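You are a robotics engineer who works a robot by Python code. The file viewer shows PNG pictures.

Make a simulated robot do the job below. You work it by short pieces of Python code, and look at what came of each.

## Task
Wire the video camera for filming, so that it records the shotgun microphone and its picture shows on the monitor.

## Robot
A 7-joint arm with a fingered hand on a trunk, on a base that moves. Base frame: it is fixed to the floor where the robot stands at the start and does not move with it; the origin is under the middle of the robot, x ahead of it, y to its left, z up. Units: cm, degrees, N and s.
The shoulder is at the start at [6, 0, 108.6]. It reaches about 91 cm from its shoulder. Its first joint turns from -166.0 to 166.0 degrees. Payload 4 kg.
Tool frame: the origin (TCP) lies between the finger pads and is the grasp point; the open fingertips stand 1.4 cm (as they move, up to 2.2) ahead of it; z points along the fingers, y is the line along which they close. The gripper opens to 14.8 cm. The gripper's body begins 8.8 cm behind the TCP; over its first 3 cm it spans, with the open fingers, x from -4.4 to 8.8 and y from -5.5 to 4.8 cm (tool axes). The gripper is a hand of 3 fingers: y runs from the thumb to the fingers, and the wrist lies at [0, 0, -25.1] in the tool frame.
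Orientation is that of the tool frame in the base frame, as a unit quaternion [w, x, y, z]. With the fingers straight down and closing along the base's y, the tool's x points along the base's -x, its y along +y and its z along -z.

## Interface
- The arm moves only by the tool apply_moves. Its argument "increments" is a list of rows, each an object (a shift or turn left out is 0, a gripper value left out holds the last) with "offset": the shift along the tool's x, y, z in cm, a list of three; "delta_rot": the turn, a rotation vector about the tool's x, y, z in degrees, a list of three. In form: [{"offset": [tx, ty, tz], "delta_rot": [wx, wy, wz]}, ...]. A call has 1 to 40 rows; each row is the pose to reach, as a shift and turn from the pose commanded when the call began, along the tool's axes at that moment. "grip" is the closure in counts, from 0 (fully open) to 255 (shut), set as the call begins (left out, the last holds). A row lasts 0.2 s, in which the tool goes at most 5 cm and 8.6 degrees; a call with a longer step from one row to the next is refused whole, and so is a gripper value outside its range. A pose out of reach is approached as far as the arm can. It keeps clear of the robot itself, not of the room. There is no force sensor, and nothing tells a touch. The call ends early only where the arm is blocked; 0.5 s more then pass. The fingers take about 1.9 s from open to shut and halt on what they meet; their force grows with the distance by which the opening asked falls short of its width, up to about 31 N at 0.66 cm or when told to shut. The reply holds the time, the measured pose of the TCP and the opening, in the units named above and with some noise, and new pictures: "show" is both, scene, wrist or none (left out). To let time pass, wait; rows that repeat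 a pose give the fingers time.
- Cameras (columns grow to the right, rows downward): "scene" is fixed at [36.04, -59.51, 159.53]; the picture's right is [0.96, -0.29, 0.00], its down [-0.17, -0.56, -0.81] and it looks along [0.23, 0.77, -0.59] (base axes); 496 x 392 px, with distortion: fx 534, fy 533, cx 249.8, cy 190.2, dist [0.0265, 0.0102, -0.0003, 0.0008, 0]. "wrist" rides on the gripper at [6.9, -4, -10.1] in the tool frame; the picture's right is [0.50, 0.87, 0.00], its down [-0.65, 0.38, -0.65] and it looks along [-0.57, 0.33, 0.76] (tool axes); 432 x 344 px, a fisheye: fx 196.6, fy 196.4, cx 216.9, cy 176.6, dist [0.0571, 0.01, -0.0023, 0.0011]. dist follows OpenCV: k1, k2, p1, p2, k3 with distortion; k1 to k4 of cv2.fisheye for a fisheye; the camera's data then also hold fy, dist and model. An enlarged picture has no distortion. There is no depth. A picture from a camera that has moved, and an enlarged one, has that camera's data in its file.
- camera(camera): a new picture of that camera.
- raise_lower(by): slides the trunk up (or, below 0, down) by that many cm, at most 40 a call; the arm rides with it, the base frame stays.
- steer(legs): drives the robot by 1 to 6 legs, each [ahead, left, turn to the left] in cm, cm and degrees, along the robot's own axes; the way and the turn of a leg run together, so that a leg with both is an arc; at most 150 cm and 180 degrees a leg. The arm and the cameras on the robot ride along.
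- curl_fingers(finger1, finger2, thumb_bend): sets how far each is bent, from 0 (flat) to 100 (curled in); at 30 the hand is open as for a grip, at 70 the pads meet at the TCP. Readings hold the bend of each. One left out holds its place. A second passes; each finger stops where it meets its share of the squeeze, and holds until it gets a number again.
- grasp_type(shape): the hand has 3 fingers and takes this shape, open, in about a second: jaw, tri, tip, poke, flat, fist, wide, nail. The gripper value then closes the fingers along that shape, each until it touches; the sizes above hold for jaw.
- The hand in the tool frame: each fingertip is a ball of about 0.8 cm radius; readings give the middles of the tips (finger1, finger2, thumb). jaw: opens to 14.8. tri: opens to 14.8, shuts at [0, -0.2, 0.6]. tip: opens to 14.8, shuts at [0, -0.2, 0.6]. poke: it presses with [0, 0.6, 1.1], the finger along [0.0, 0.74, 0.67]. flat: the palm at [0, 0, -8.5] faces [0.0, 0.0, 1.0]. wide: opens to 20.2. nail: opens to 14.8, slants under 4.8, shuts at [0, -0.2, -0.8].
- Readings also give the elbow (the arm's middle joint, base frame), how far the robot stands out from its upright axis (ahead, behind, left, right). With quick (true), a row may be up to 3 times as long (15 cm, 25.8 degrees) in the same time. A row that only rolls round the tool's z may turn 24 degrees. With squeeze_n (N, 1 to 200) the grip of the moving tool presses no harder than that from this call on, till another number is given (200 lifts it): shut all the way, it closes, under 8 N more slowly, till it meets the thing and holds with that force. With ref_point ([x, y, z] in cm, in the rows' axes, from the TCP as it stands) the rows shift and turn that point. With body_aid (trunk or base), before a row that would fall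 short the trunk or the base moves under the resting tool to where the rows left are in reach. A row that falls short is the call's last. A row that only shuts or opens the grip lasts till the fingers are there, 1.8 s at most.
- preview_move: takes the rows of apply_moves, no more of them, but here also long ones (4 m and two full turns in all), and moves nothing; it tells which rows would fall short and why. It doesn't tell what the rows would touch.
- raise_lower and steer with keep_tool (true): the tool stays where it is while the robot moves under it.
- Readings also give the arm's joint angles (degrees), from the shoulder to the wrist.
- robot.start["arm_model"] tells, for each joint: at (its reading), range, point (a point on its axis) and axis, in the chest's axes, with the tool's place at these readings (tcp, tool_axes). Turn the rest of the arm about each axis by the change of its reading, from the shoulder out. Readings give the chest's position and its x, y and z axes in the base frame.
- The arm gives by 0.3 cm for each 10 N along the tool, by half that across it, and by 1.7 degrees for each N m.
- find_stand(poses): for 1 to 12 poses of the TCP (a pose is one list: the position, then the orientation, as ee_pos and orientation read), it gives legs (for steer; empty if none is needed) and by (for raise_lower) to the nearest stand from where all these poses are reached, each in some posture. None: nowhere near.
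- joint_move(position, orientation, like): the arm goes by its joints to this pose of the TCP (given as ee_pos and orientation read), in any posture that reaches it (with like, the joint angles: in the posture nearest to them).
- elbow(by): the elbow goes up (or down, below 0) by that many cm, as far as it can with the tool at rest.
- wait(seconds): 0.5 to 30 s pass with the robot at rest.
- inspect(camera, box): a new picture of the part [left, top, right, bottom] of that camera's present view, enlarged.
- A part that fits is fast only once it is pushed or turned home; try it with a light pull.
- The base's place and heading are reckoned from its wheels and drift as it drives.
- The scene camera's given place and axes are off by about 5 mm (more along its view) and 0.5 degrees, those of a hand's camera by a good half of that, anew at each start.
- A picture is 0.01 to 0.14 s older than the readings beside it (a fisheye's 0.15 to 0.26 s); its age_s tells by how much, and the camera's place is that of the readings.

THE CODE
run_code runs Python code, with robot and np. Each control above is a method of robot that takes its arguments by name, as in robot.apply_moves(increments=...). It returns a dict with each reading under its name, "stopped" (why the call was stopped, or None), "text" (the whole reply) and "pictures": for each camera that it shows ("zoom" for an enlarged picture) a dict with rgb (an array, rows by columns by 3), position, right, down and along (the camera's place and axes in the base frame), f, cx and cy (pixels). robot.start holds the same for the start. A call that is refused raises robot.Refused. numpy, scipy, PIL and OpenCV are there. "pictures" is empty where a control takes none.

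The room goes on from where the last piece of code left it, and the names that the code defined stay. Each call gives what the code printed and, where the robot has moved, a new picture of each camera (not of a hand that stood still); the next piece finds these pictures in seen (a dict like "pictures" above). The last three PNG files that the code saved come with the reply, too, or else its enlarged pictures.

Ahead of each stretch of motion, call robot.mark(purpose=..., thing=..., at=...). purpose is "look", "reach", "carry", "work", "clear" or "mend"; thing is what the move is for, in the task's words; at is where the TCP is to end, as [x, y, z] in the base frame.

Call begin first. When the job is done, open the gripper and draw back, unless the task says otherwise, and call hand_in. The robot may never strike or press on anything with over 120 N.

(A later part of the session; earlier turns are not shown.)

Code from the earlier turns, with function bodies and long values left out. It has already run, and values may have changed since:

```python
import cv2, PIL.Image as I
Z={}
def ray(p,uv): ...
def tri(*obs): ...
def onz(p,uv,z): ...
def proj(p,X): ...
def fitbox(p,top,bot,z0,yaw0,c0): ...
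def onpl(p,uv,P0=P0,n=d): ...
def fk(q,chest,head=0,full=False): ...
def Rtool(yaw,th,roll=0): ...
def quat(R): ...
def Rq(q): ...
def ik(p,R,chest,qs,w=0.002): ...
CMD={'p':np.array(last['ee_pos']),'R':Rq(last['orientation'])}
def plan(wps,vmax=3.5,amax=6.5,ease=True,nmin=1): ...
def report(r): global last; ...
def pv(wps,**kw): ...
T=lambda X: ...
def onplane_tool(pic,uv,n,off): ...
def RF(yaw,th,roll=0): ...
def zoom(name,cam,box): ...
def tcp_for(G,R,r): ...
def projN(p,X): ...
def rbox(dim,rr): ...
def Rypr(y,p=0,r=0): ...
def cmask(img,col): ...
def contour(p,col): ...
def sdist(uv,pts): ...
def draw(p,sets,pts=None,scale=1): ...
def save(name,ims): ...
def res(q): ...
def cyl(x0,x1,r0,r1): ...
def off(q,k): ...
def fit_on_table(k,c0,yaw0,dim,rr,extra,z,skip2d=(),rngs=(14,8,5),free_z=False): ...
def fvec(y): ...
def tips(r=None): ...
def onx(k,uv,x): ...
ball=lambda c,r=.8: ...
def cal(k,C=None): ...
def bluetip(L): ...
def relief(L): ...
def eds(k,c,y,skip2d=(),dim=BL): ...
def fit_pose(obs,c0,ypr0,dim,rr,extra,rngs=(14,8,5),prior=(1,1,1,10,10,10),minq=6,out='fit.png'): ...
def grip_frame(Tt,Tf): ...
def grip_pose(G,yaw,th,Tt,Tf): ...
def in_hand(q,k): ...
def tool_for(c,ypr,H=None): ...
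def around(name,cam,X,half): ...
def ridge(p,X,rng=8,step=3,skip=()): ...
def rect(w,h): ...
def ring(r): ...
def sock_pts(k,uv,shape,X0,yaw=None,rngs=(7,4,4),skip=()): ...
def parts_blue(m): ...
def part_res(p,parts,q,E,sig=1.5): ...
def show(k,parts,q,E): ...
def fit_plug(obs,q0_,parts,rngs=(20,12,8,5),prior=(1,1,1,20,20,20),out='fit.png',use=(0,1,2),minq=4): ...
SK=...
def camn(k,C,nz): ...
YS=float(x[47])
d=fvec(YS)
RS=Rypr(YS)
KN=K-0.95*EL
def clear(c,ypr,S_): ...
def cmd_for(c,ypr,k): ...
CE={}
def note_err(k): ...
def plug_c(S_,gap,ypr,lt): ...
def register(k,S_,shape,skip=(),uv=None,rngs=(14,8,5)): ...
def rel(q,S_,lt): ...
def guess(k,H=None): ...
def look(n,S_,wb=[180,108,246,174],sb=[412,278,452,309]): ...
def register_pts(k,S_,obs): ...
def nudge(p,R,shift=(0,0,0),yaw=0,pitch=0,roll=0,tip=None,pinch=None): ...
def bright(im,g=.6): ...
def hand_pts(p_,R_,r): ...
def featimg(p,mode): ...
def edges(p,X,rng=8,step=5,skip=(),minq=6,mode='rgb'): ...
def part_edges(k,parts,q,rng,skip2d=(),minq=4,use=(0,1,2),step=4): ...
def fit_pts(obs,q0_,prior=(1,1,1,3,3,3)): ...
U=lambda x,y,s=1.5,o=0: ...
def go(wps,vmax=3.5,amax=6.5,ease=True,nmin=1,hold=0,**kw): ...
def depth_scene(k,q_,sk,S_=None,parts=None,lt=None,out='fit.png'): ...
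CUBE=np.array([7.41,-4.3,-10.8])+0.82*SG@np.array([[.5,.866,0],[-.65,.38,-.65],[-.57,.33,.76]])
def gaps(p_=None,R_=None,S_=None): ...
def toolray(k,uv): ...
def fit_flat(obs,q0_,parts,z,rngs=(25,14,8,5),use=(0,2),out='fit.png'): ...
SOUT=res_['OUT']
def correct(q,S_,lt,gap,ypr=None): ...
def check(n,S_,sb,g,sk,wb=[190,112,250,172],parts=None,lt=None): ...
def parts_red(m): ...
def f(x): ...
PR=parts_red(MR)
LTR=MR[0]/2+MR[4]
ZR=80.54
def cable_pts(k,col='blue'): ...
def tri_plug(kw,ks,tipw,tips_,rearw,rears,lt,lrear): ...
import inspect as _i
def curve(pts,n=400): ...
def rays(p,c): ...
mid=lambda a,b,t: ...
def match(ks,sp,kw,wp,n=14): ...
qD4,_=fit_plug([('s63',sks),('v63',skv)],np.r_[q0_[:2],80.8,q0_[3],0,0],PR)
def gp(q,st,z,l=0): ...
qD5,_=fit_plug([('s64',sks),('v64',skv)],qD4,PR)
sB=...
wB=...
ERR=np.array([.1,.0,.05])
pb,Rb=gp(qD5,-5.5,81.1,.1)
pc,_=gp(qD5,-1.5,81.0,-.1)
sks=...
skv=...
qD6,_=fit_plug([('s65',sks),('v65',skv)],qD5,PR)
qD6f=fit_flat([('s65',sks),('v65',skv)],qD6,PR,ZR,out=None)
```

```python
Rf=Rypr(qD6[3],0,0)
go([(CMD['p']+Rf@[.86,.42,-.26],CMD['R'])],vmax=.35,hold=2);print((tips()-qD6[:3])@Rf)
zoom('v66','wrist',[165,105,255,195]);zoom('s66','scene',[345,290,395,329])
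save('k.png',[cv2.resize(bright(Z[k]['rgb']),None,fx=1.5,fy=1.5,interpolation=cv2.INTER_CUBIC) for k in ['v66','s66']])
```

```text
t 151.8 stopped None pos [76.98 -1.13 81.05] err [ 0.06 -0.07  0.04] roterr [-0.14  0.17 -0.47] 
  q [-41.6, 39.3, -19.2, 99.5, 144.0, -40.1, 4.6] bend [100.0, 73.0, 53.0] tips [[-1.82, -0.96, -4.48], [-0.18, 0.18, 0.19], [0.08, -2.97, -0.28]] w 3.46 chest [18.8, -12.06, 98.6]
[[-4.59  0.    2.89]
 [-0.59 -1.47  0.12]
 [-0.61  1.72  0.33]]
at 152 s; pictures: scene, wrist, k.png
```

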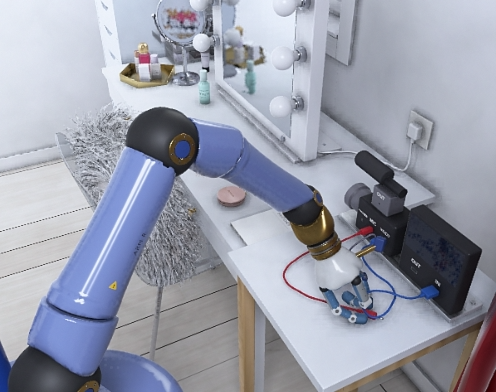

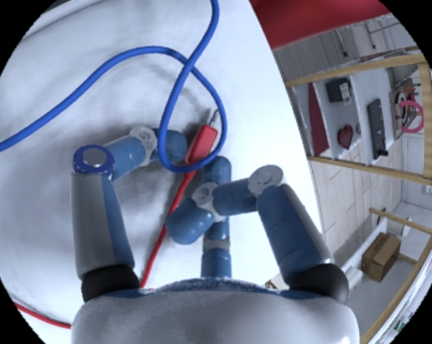

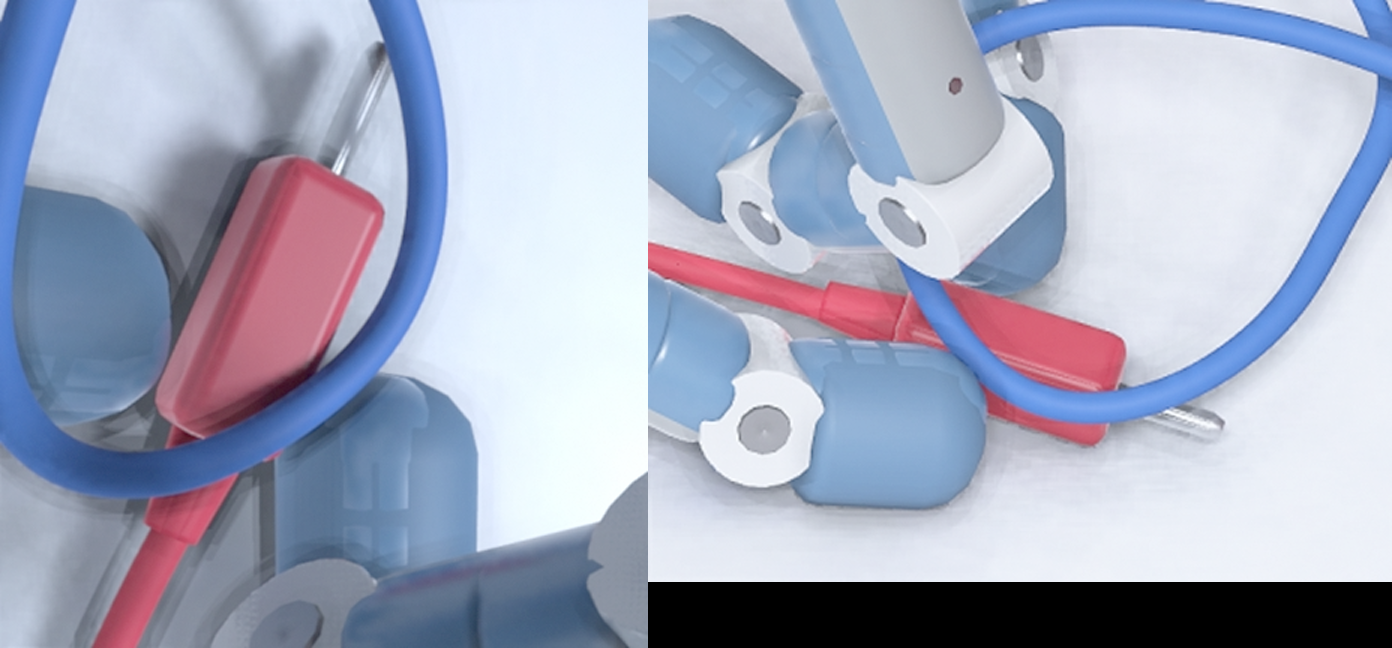

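```python
r=robot.curl_fingers(thumb_bend=63);report(r)
zoom('v67','wrist',[165,105,255,195]);zoom('s67','scene',[345,295,390,330])
save('k.png',[cv2.resize(bright(Z[k]['rgb']),None,fx=1.5,fy=1.5,interpolation=cv2.INTER_CUBIC) for k in ['v67','s67']]);print((tips()-qD6[:3])@Rf)
```

```text
t 153.2 stopped None pos [76.84 -1.24 81.17] err [-0.08 -0.18  0.16] roterr [-0.14  0.17 -0.47] 
  q [-41.7, 39.2, -19.3, 99.7, 144.0, -40.1, 4.7] bend [100.0, 72.0, 63.0] tips [[-1.82, -0.96, -4.48], [-0.09, 0.69, 0.3], [-0.02, -1.61, -0.11]] w 3.26 chest [18.78, -12.06, 98.6]
[[-4.62 -0.17  3.01]
 [-0.49 -2.16  0.25]
 [-0.64  0.17  0.39]]
at 153 s; pictures: scene, wrist, k.png
```

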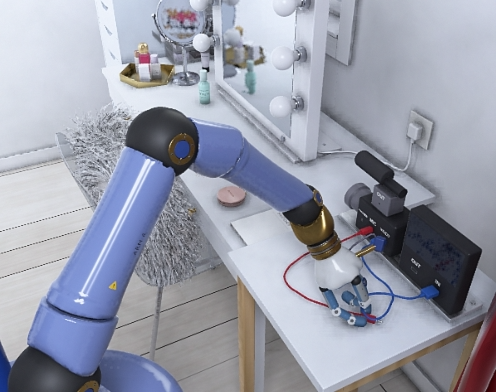

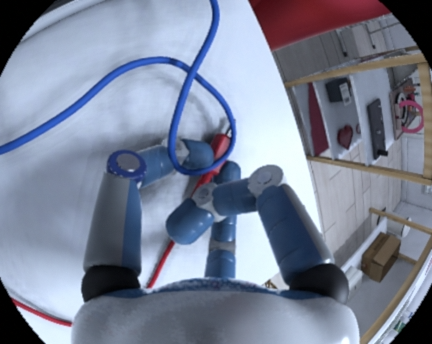

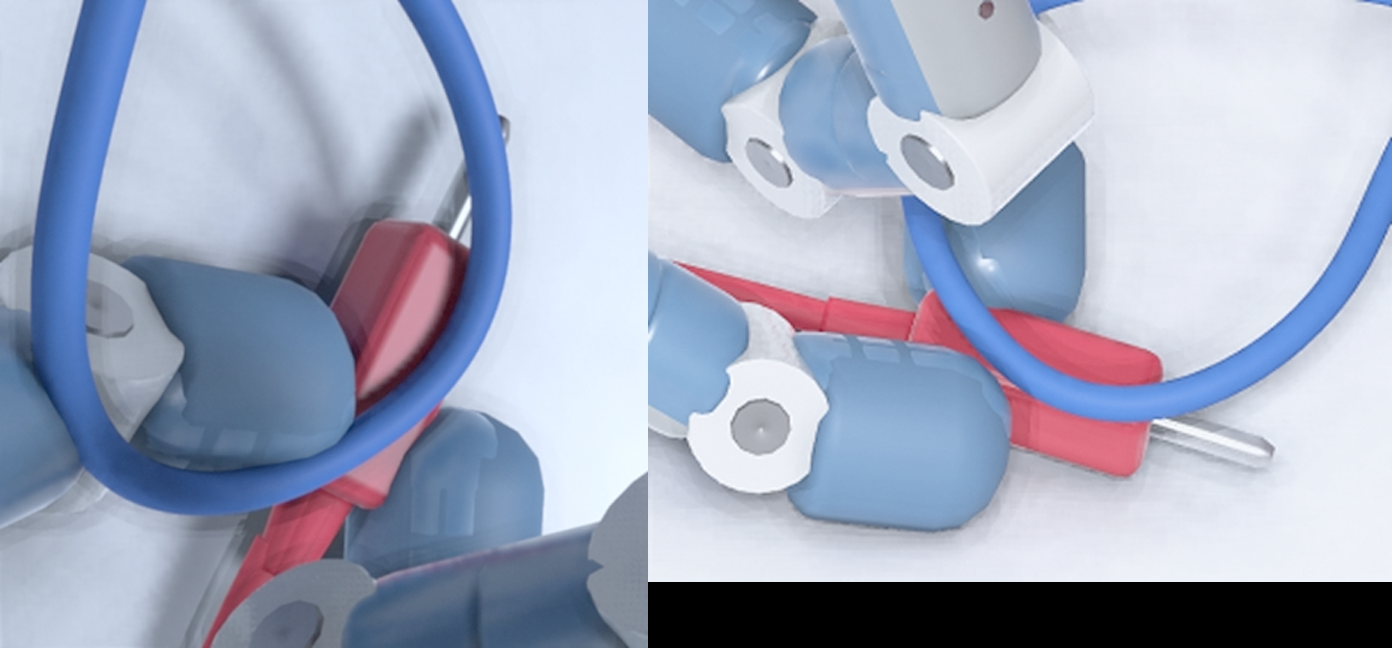

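```python
p0,R0=CMD['p'].copy(),CMD['R'].copy()
robot.mark(purpose="carry",thing="red plug, out from under the blue cable and on to the microphone's OUT",at=[float(x) for x in p0+Rf@[-8.6,-.3,.8]])
go([(p0+Rf@[-.8,0,.18],R0),(p0+Rf@[-6.5,-.1,.2],R0),(p0+Rf@[-8.6,-.3,.8],R0)],vmax=1.1,hold=3)
zoom('v68','wrist',[180,105,260,185]);zoom('s68','scene',[315,275,365,314]);note_err('v68')
save('k.png',[cv2.resize(bright(Z[k]['rgb']),None,fx=1.5,fy=1.5,interpolation=cv2.INTER_CUBIC) for k in ['v68','s68']]);print(tips())
```

```text
t 155.8 stopped None pos [70.31  4.2  81.69] err [ 0.06 -0.18 -0.12] roterr [-0.14  0.17 -0.47] 
  q [-51.3, 34.8, -18.0, 106.0, 142.7, -44.4, 14.4] bend [100.0, 72.0, 63.0] tips [[-1.82, -0.96, -4.48], [-0.39, 0.55, 0.32], [-0.02, -1.61, -0.11]] w 3.22 chest [18.8, -12.05, 98.6]
[[68.1   7.81 84.22]
 [69.81  3.85 81.26]
 [71.32  5.45 81.61]]
at 156 s; pictures: scene, wrist, k.png
```

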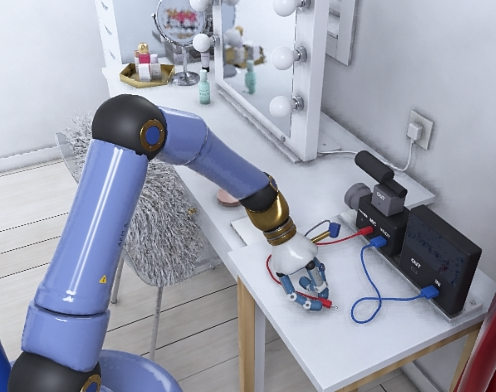

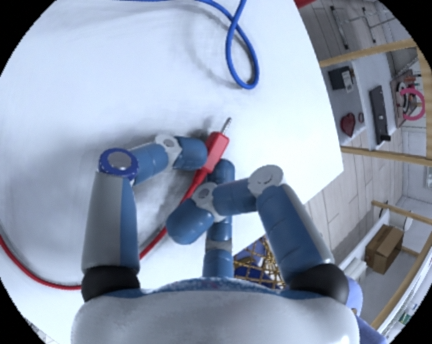

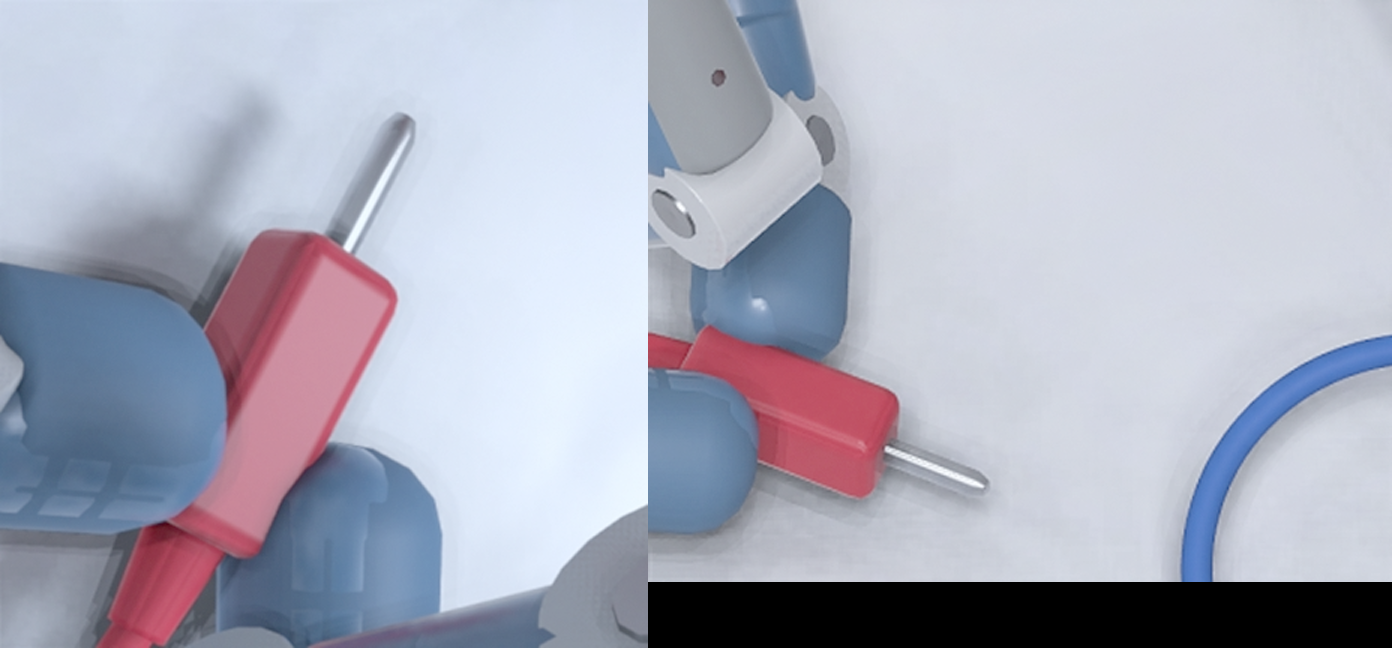

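```python
SK['v68']=[[tuple(U(x,y)) for x,y in [(0,255),(150,280),(215,335),(235,420),(215,490),(160,535),(0,540)]]]
SK['s68']=[[tuple(U(x,y,1.5,648)) for x,y in [(648,362),(715,370),(765,410),(765,480),(720,540),(648,540)]]]
g=tri_plug('v68','s68',U(404,118),U(987,486,1.5,648),U(343,250),U(886,452,1.5,648),LTR,0)
q68,_=fit_plug([('v68',SK['v68']),('s68',SK['s68'])],np.r_[g,0],PR);print(q68);print((tips()-q68[:3])@Rypr(*q68[3:]))
HOLD=in_hand(q68,'v68');print(HOLD)
CE['v68']=(np.array([.1,-.1,.1]),np.eye(3))
for roll in (0,-8):
    p_,R_=tool_for(plug_c(SOUT,-1.42,(YS,0,roll),LTR),(YS,0,roll));print(roll,p_);gaps(p_,R_,SOUT)
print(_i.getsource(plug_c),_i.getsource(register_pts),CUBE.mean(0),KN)
zoom('s68o','scene',[350,140,420,215]);zoom('s68o2','scene',[368,188,390,206]);save('k.png',[Z['s68o']['rgb'],Z['s68o2']['rgb']])
```

```text
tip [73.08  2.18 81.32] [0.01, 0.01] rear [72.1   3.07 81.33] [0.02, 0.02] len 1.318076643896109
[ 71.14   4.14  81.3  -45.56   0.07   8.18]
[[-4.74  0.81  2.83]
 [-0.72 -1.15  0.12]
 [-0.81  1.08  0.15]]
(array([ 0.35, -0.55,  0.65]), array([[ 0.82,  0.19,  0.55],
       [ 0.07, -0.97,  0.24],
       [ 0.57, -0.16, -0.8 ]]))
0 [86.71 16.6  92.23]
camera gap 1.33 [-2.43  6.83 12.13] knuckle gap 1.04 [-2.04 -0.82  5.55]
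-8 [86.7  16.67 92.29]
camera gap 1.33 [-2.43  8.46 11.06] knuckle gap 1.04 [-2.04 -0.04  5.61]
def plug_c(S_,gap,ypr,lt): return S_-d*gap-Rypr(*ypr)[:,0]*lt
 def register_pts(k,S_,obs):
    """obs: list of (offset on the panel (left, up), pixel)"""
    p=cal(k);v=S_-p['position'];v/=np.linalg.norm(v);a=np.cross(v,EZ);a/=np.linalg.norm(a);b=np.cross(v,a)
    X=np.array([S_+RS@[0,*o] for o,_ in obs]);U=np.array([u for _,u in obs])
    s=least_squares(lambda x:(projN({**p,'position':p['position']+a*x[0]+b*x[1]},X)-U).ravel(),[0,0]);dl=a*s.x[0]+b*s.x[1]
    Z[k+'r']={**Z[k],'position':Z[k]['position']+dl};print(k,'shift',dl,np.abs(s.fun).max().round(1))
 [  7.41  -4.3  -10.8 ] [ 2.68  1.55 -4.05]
at 156 s; pictures: fit.png, k.png
```

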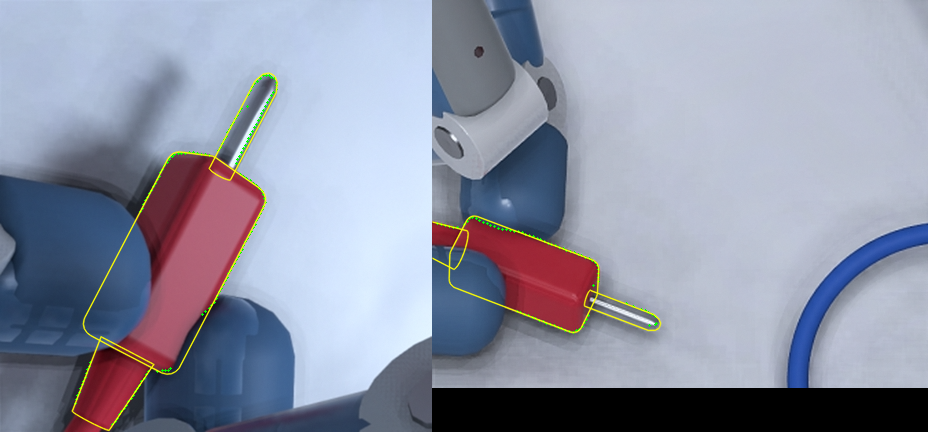

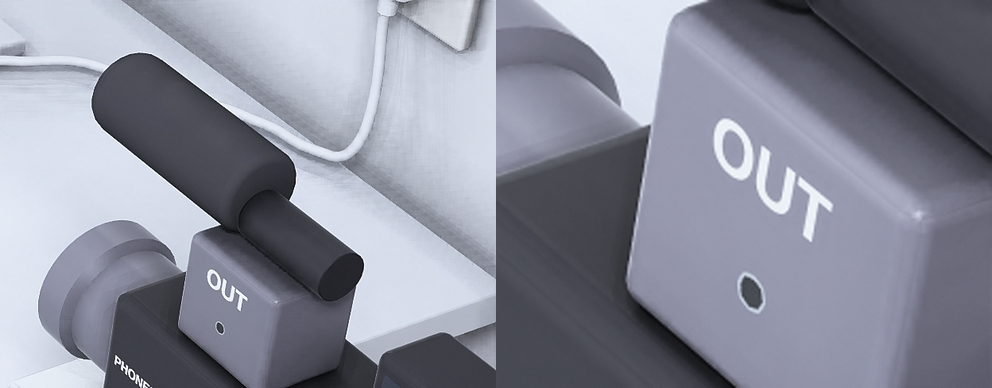

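```python
YP=(YS,0,0)
ps_,Rs_=cmd_for(plug_c(SOUT,1.2,YP,LTR),YP,'v68');p0,R0=CMD['p'].copy(),CMD['R'].copy()
W=[(np.array([71.3,5.2,85.0]),mid(R0,Rs_,.2)),(np.array([75.5,10.5,90.3]),mid(R0,Rs_,.7)),(ps_-d*3.0,Rs_),(ps_,Rs_)]
rows,_,_=plan(W,2.2,5.5);t=robot.preview_move(increments=rows)['text'];print(len(rows),t)
if t.startswith('every row'):
    robot.mark(purpose="carry",thing="red plug to the microphone's OUT socket",at=[float(x) for x in ps_])
    go(W,vmax=2.2,amax=5.5,hold=3)
    look(69,SOUT,[185,85,265,165],[358,186,390,211]);gaps(S_=SOUT)
```

```text
15 every row is in reach
fingertips at the last pose, as now bent (base frame): [[79.9, 16.8, 94.6], [84.1, 15.5, 91.9], [83.7, 17.6, 91.9]]
t 159.5 stopped None pos [84.14 16.2  92.1 ] err [ 0.11 -0.05 -0.03] roterr [ 0.2  -0.14 -0.29] 
  q [-34.6, 36.4, -1.1, 80.4, 144.0, -39.2, -50.4] bend [100.0, 72.0, 63.0] tips [[-1.82, -0.96, -4.48], [-0.39, 0.55, 0.32], [-0.02, -1.61, -0.11]] w 3.22 chest [18.82, -12.13, 98.61]
camera gap 3.93 [-5.04  6.85 12.02] knuckle gap 3.66 [-4.66 -0.79  5.41]
at 160 s; pictures: scene, wrist, k.png
```

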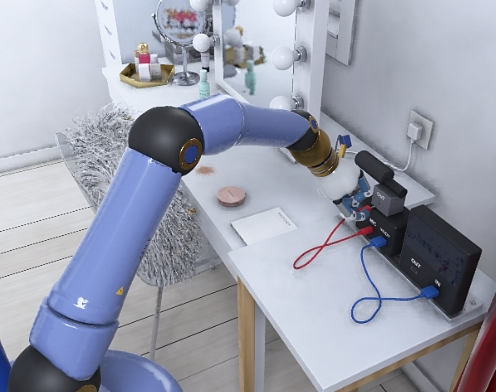

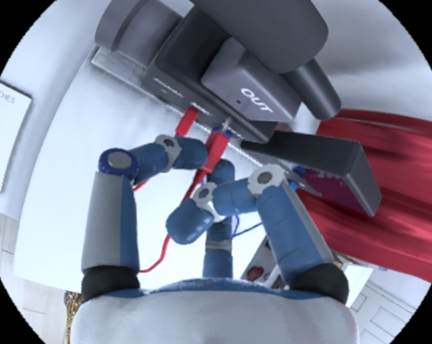

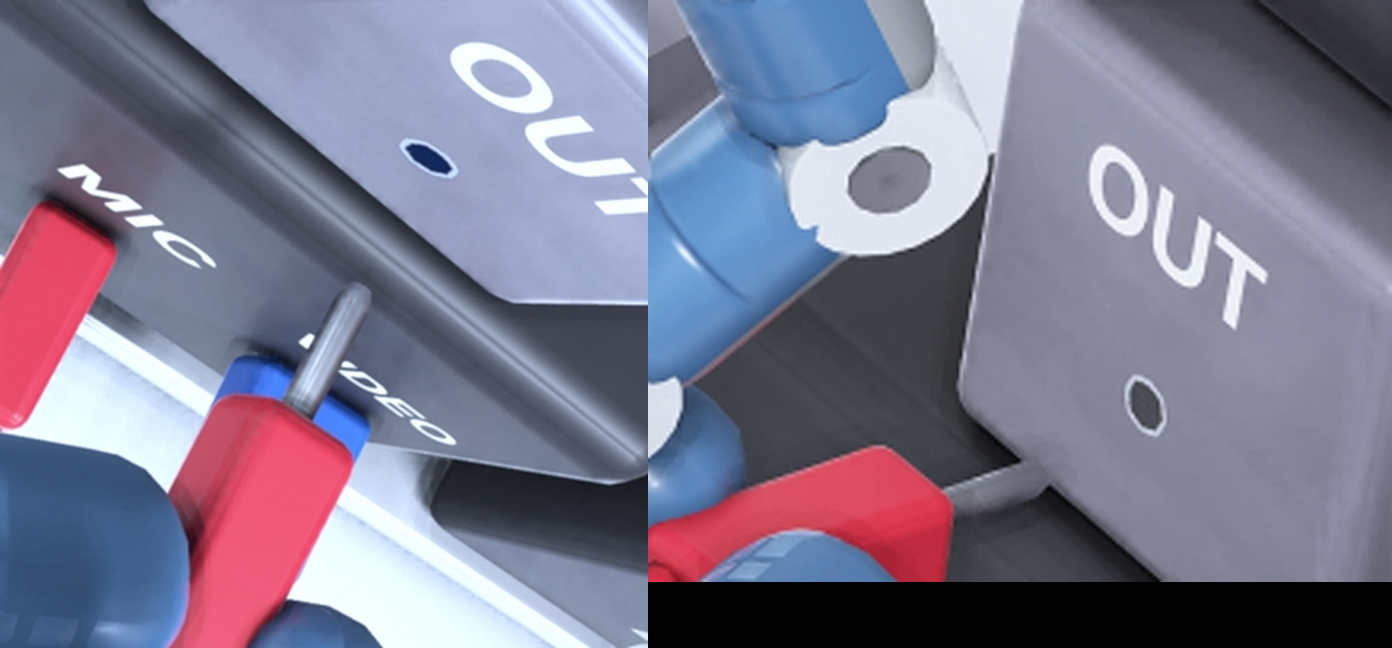

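```python
zoom('v69q','wrist',[190,95,270,175]);zoom('s69q','scene',[354,194,386,219])
def ring(k,guess_,r=32):
    im=Z[k]['rgb'].astype(float).mean(2);x,y=int(guess_[0]),int(guess_[1]);w=im[y-r:y+r,x-r:x+r]
    bg=np.median(w);m=(w<(bg+w.min())/2).astype(np.uint8);n,lab,st,cen=cv2.connectedComponentsWithStats(m)
    i=1+np.argmin(np.linalg.norm(cen[1:]-r,axis=1));return cen[i]+[x-r,y-r],st[i,4]
for k in ['v69q','s69q']:
    u=projN(cal(k),SOUT[None])[0];print(k,u)
rw=ring('v69q',np.array(U(429,158))+[-27,-54]);rs=ring('s69q',np.array(U(1146,405,1.5,648))+[62,-124]);print(rw,rs)
print('socket',tri((cal('v69q'),rw[0]),(cal('s69q'),rs[0])))
register_pts('v69q',SOUT,[((0,0),rw[0])]);register_pts('s69q',SOUT,[((0,0),rs[0])])
save('k.png',[cv2.resize(Z[k]['rgb'],None,fx=1.5,fy=1.5,interpolation=cv2.INTER_CUBIC) for k in ['v69q','s69q']])
```

```text
v69q [266.47  42.72]
s69q [392.21 147.54]
(array([259.8 ,  48.22]), np.int32(319)) (array([392.2 , 146.74]), np.int32(434))
socket (array([88.54, 17.43, 91.76]), [0.06, 0.06])
v69q shift [ 0.09 -0.01  0.05] 0.0
s69q shift [-0.   -0.01 -0.01] 0.0
at 160 s; pictures: k.png
```

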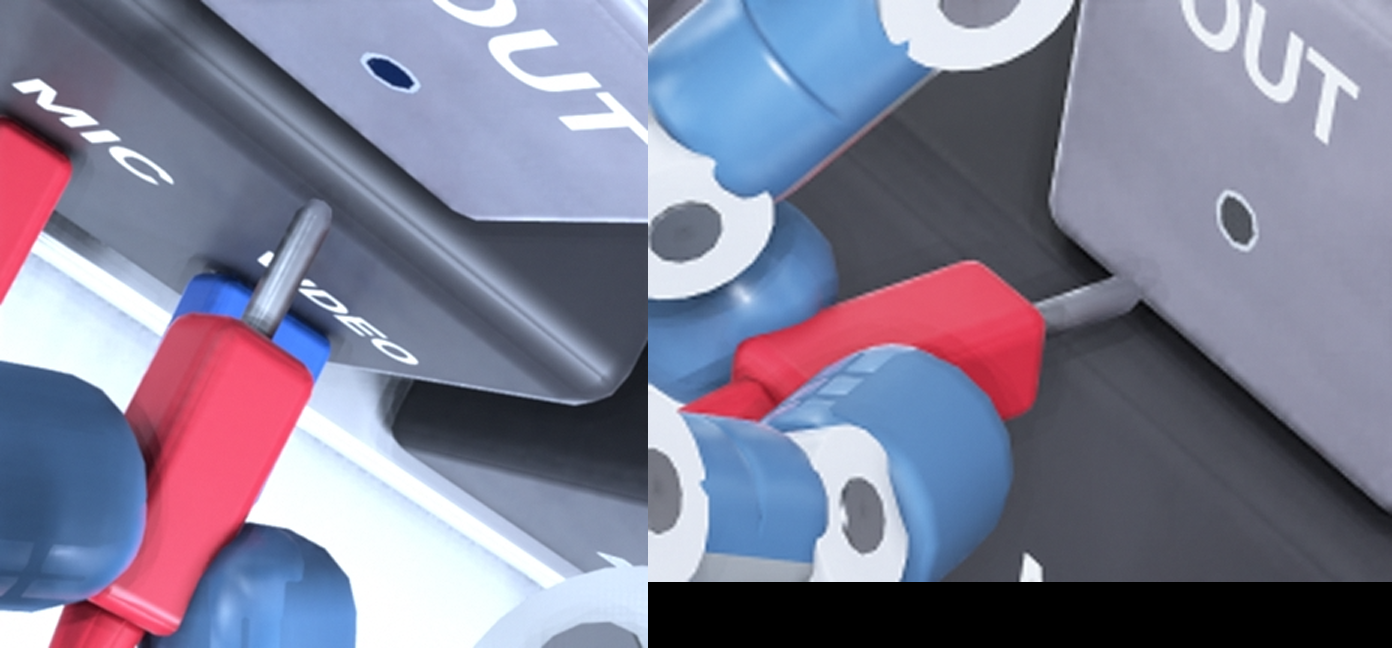

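```python
P2=lambda pts,o=0:[tuple(U(x,y,1.5,o)) for x,y in pts]
skv=[P2([(0,355),(90,375),(135,425),(155,500),(130,570),(70,615),(0,620)])]
sks=[P2([(745,420),(810,365),(890,335),(965,360),(1008,425),(1015,500),(950,582),(648,582),(648,405)],648)]
q69,_=fit_plug([('v69qr',skv),('s69qr',sks)],guess('v69q'),PR);print(q69,guess('v69q'));rel(q69,SOUT,LTR);print((tips()-q69[:3])@Rypr(*q69[3:]))
g=tri_plug('v69qr','s69qr',U(317,206),U(1140,286,1.5,648),U(259,327),U(1040,318,1.5,648),LTR,0);rel(np.r_[g,0],SOUT,LTR)
```

```text
[84.68 16.62 91.49  9.63  0.86  0.05] [84.67 16.79 91.64  9.6   0.18  0.17]
tip rel. socket (in, left, up) [-1.2  -0.14 -0.24] yaw -0.3 pitch 0.9 roll 0.0
[[-4.68  0.98  3.04]
 [-0.69 -0.98  0.28]
 [-0.78  1.25  0.31]]
tip [87.42 17.08 91.51] [0.06, 0.06] rear [86.24 16.85 91.57] [0.09, 0.09] len 1.204658873557671
tip rel. socket (in, left, up) [-1.22 -0.14 -0.26] yaw 1.4 pitch -3.1 roll 0.0
at 160 s; pictures: fit.png
```

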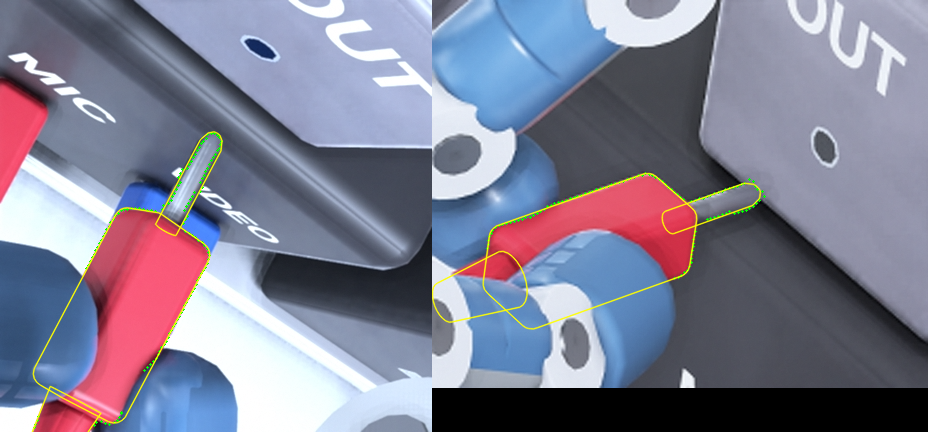

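```python
robot.mark(purpose="work",thing="red plug into the microphone's OUT socket",at=[86.8,16.8,92.4])
pn,Rn=correct(q69,SOUT,LTR,.15,(YS,0,0))
go([(pn-d*.45,Rn),(pn,Rn)],vmax=.35,hold=3)
def meas(n,wb=[190,95,270,175],sb=[358,192,390,217]):
    zoom('v%s'%n,'wrist',wb);zoom('s%s'%n,'scene',sb)
    save('k.png',[cv2.resize(Z[k%n]['rgb'],None,fx=1.5,fy=1.5,interpolation=cv2.INTER_CUBIC) for k in ['v%s','s%s']])
meas(70);zoom('v70z','wrist',[212,105,242,135]);zoom('s70z','scene',[372,196,384,205.4])
save('k2.png',[Z['v70z']['rgb'],Z['s70z']['rgb']])
```

```text
t 161.4 stopped None pos [85.15 16.44 92.55] err [ 0.09 -0.11  0.13] roterr [-0.   -0.17 -0.13] 
  q [-31.3, 38.1, 3.4, 76.2, 143.0, -42.4, -52.3] bend [100.0, 72.0, 63.0] tips [[-1.82, -0.96, -4.48], [-0.39, 0.55, 0.32], [-0.02, -1.61, -0.11]] w 3.22 chest [18.91, -12.08, 98.46]
at 161 s; pictures: scene, wrist, k.png, k2.png
```

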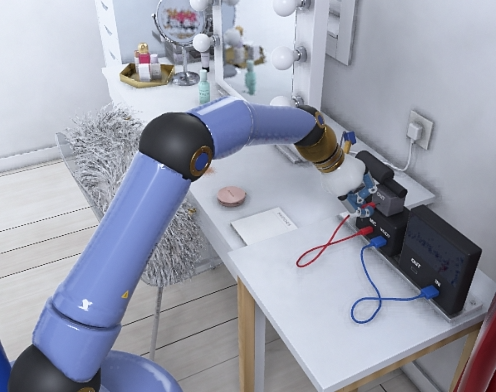

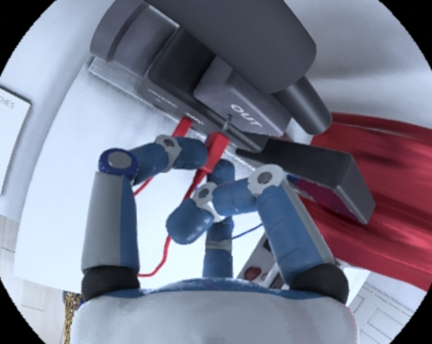

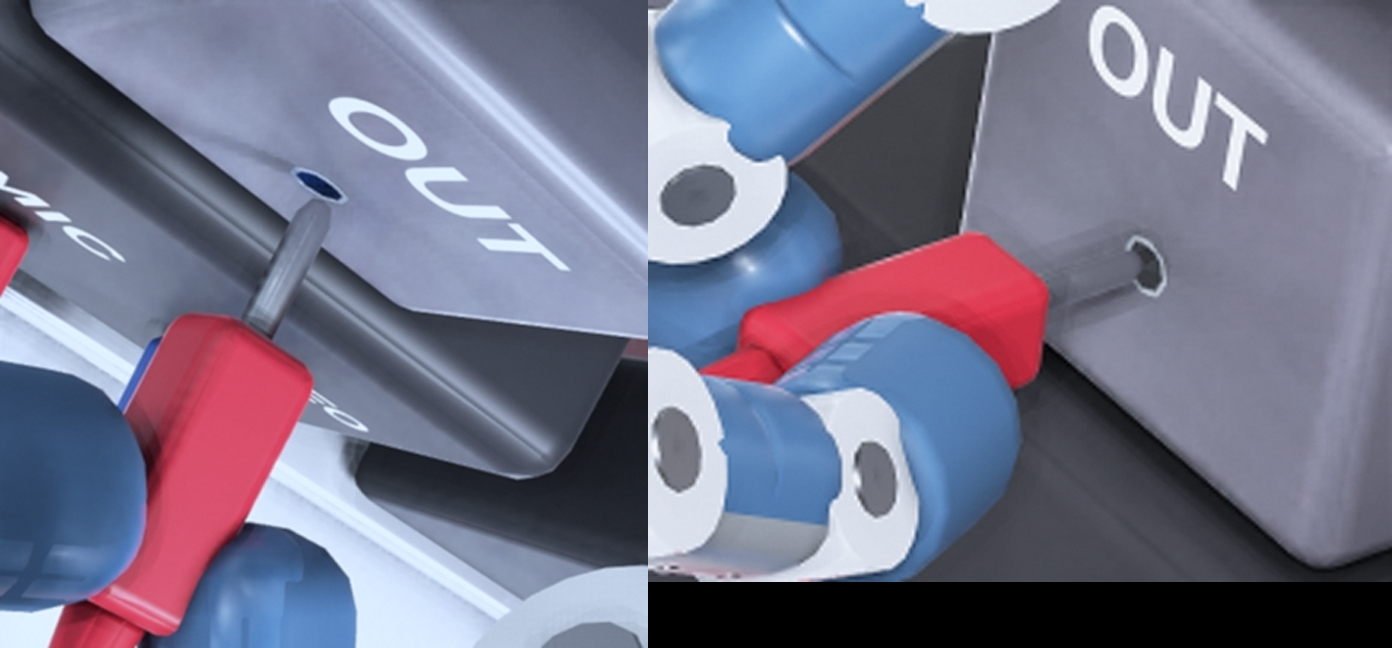

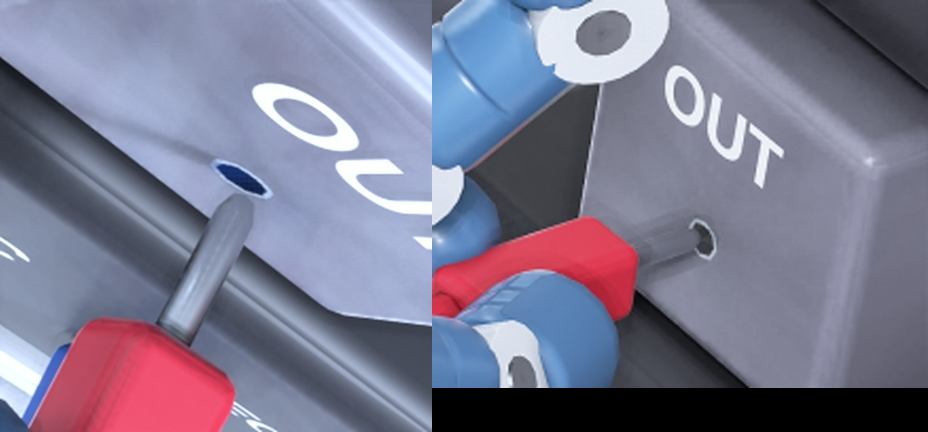

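```python
register_pts('v70',SOUT,[((0,0),U(319.5,185))]);register_pts('s70',SOUT,[((0,0),U(1146.5,266,1.5,648))])
sks=[P2([(760,385),(820,332),(900,303),(972,328),(1012,395),(1022,470),(950,560),(648,582),(648,370)],648),P2([(1120,225),(1180,225),(1180,305),(1128,305)],648)]
q70,_=fit_plug([('v70r',skv),('s70r',sks)],np.r_[plug_c(SOUT,.15,YP,LTR),YP],PR);rel(q70,SOUT,LTR)
g=tri_plug('v70r','s70r',U(318,203),U(1141,262,1.5,648),U(259,327),U(1044,290,1.5,648),LTR,0);rel(np.r_[g,0],SOUT,LTR)
```

```text
v70 shift [0.02 0.01 0.01] 0.0
s70 shift [-0.01 -0.   -0.01] 0.0
tip rel. socket (in, left, up) [-0.14 -0.03  0.15] yaw 0.2 pitch -0.0 roll 0.0
tip [88.46 17.37 91.87] [0.03, 0.03] rear [87.27 17.12 91.98] [0.09, 0.09] len 1.2169552659110048
tip rel. socket (in, left, up) [-0.14 -0.04  0.1 ] yaw 1.8 pitch -5.1 roll 0.0
at 161 s; pictures: fit.png
```

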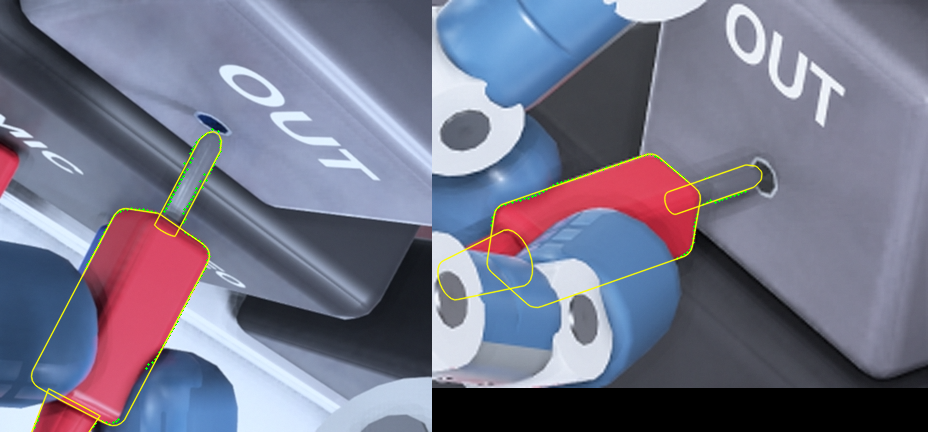

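```python
p0,R0=CMD['p'].copy(),CMD['R'].copy()
go([(p0+RS@[.02,.03,-.14],R0),(p0+RS@[.2,.03,-.14],R0),(p0+RS@[.7,.03,-.14],R0)],vmax=.14,hold=3)
meas(71);gaps(S_=SOUT)
```

```text
t 163.7 stopped None pos [85.66 16.57 92.28] err [-0.08 -0.13 -0.  ] roterr [-0.   -0.17 -0.13] 
  q [-30.9, 39.3, 3.8, 74.4, 143.1, -42.9, -52.9] bend [100.0, 72.0, 63.0] tips [[-1.82, -0.96, -4.48], [-0.39, 0.55, 0.32], [-0.06, -1.57, -0.18]] w 3.21 chest [18.89, -12.09, 98.46]
camera gap 2.23 [-3.35  7.   12.18] knuckle gap 2.02 [-3.02 -0.66  5.6 ]
at 164 s; pictures: scene, wrist, k.png
```

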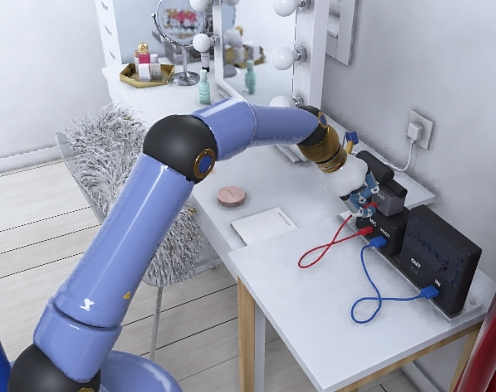

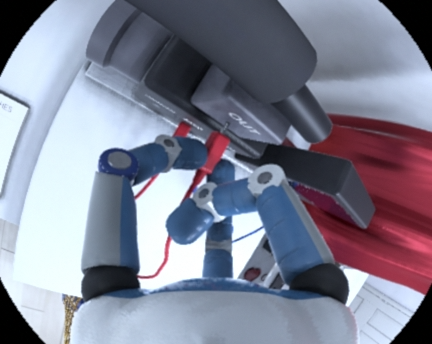

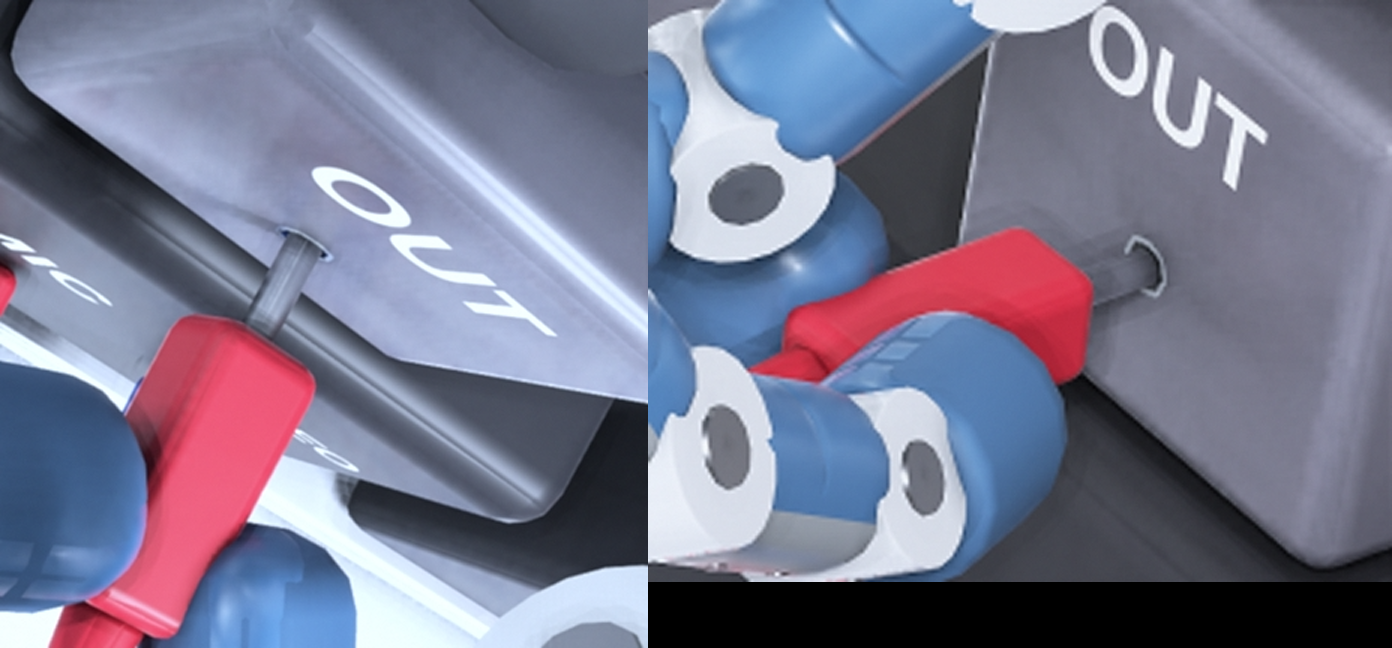

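```python
register_pts('v71',SOUT,[((0,0),U(305,244.5))]);register_pts('s71',SOUT,[((0,0),U(1146.5,266,1.5,648))])
skv=[P2([(0,355),(90,375),(135,425),(155,500),(130,570),(70,615),(0,620)]),P2([(260,245),(330,285),(380,170),(290,150)])]
sks=[P2([(805,385),(865,332),(945,303),(1017,328),(1057,395),(1067,470),(995,560),(648,582),(648,370)],648),P2([(1120,205),(1220,205),(1220,305),(1128,305)],648)]
q71,_=fit_plug([('v71r',skv),('s71r',sks)],np.r_[plug_c(SOUT,-.4,YP,LTR),YP],PR);rel(q71,SOUT,LTR);print((tips()-q71[:3])@Rypr(*q71[3:]))
```

```text
v71 shift [ 0.   -0.14  0.07] 0.0
s71 shift [-0.01 -0.   -0.01] 0.0
tip rel. socket (in, left, up) [0.42 0.01 0.02] yaw 0.4 pitch 1.2 roll -0.4
[[-4.68  0.97  3.07]
 [-0.76 -0.99  0.22]
 [-0.91  1.2   0.31]]
at 164 s; pictures: fit.png
```

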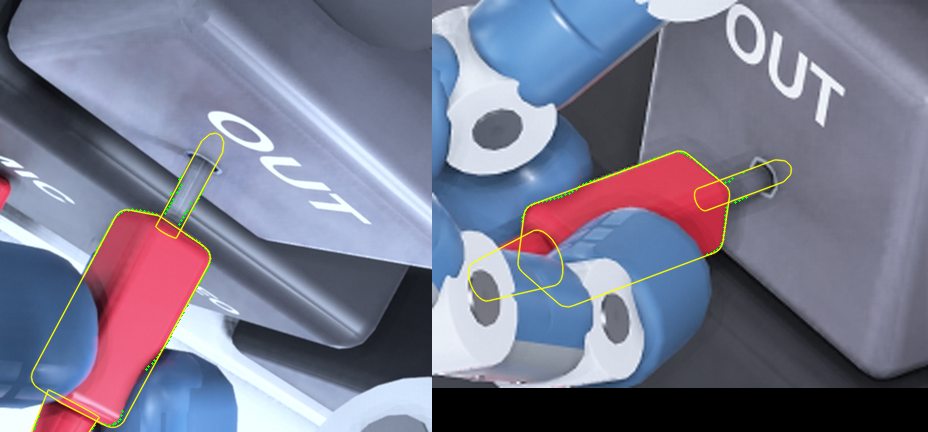

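```python
p0,R0=CMD['p'].copy(),CMD['R'].copy()
go([(p0+RS@[1.1,0,.03],R0)],vmax=.2,hold=3)
meas(72);gaps(S_=SOUT)
sks=[P2([(900,360),(960,300),(1040,275),(1110,300),(1145,365),(1155,440),(1085,540),(648,582),(648,345)],648)]
q72=depth_scene('s72',[1.3,0,0,0],sks,S_=SOUT,parts=PR,lt=LTR,out='fit0.png');print((tips()-q72[:3])@Rypr(*q72[3:]))
```

```text
t 166.0 stopped None pos [86.54 16.7  92.34] err [-0.29 -0.19  0.03] roterr [-0.19  0.18 -0.1 ] 
  q [-30.1, 41.0, 4.7, 71.2, 143.7, -44.6, -54.5] bend [100.0, 71.0, 63.0] tips [[-1.82, -0.96, -4.48], [-0.45, 0.54, 0.25], [-0.06, -1.57, -0.18]] w 3.21 chest [18.75, -12.09, 98.54]
camera gap 1.27 [-2.39  7.   12.22] knuckle gap 1.1 [-2.1  -0.68  5.66]
depth 1.043 ypr [-0.27 -1.24 -0.17] [0.03 0.04]
[[-4.54  0.87  2.85]
 [-0.59 -1.06  0.17]
 [-0.67  1.13  0.22]]
at 166 s; pictures: scene, wrist, k.png, fit0.png
```

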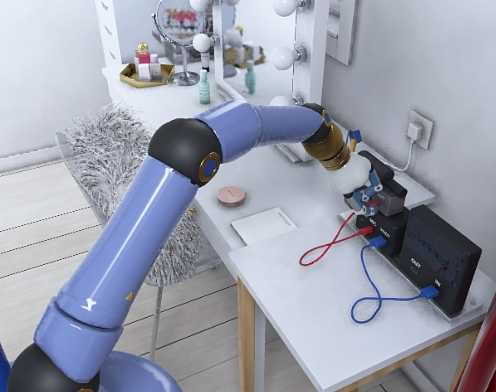

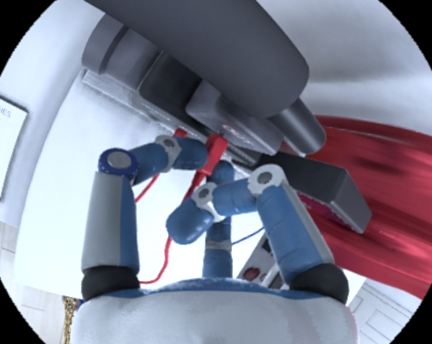

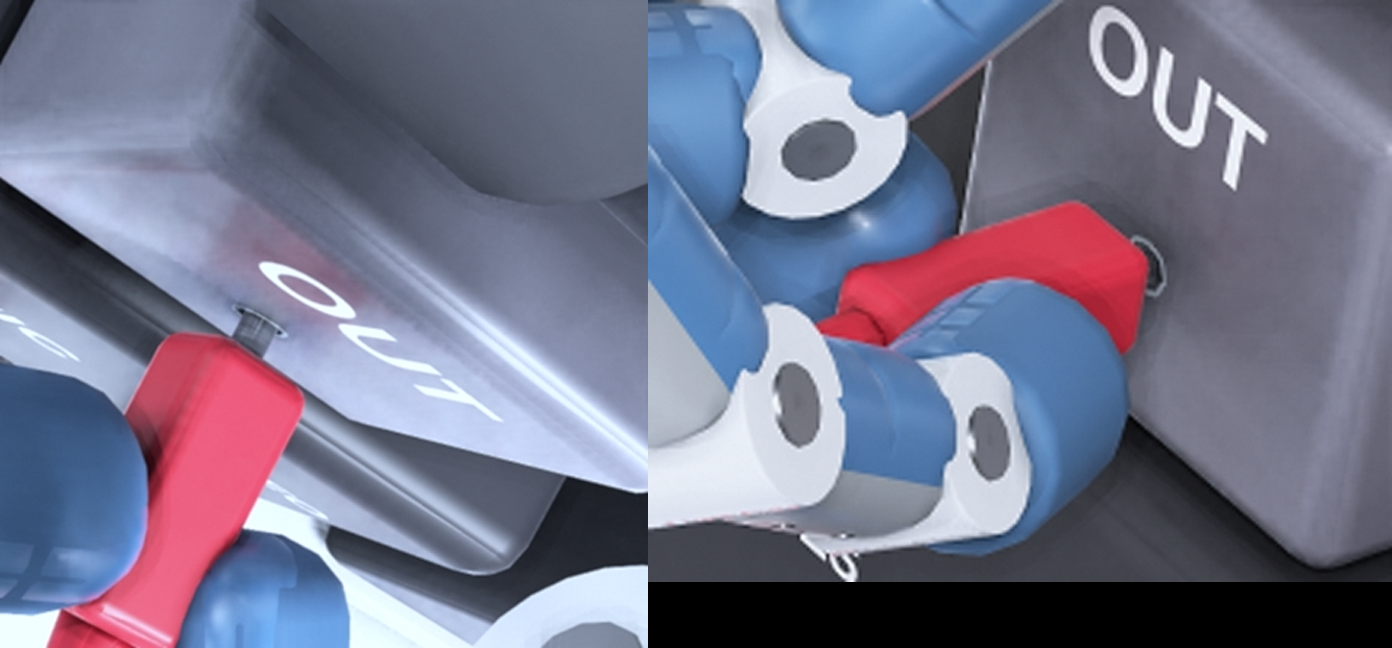

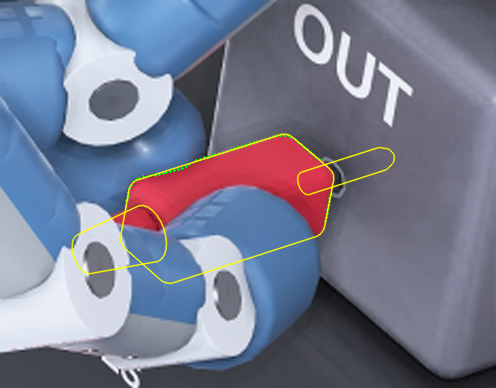

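```python
go([nudge(CMD['p'],CMD['R'],(.55,0,-.02),pitch=.7,tip=SOUT)],vmax=.2,hold=3)
meas(73);gaps(S_=SOUT)
sks=[P2([(925,355),(985,292),(1065,265),(1135,290),(1172,355),(1182,430),(1110,535),(648,582),(648,335)],648)]
q73=depth_scene('s73',[1.4,0,0,0],sks,S_=SOUT,parts=PR,lt=LTR,out='fit0.png');print((tips()-q73[:3])@Rypr(*q73[3:]))
```

```text
t 167.7 stopped None pos [86.98 16.72 92.55] err [-0.38 -0.26  0.25] roterr [0.04 0.47 0.16] 
  q [-29.8, 41.8, 4.9, 69.9, 143.6, -44.5, -54.8] bend [100.0, 71.0, 63.0] tips [[-1.82, -0.96, -4.48], [-0.71, 0.57, 0.28], [-0.06, -1.57, -0.18]] w 3.22 chest [18.73, -12.1, 98.54]
camera gap 0.96 [-2.08  6.89 12.47] knuckle gap 0.7 [-1.7  -0.76  5.87]
depth 1.415 ypr [-0.1  -0.33  0.09] [0.02 0.02]
[[-4.46  0.83  3.14]
 [-0.71 -1.18  0.28]
 [-0.61  1.09  0.48]]
at 168 s; pictures: scene, wrist, k.png, fit0.png
```

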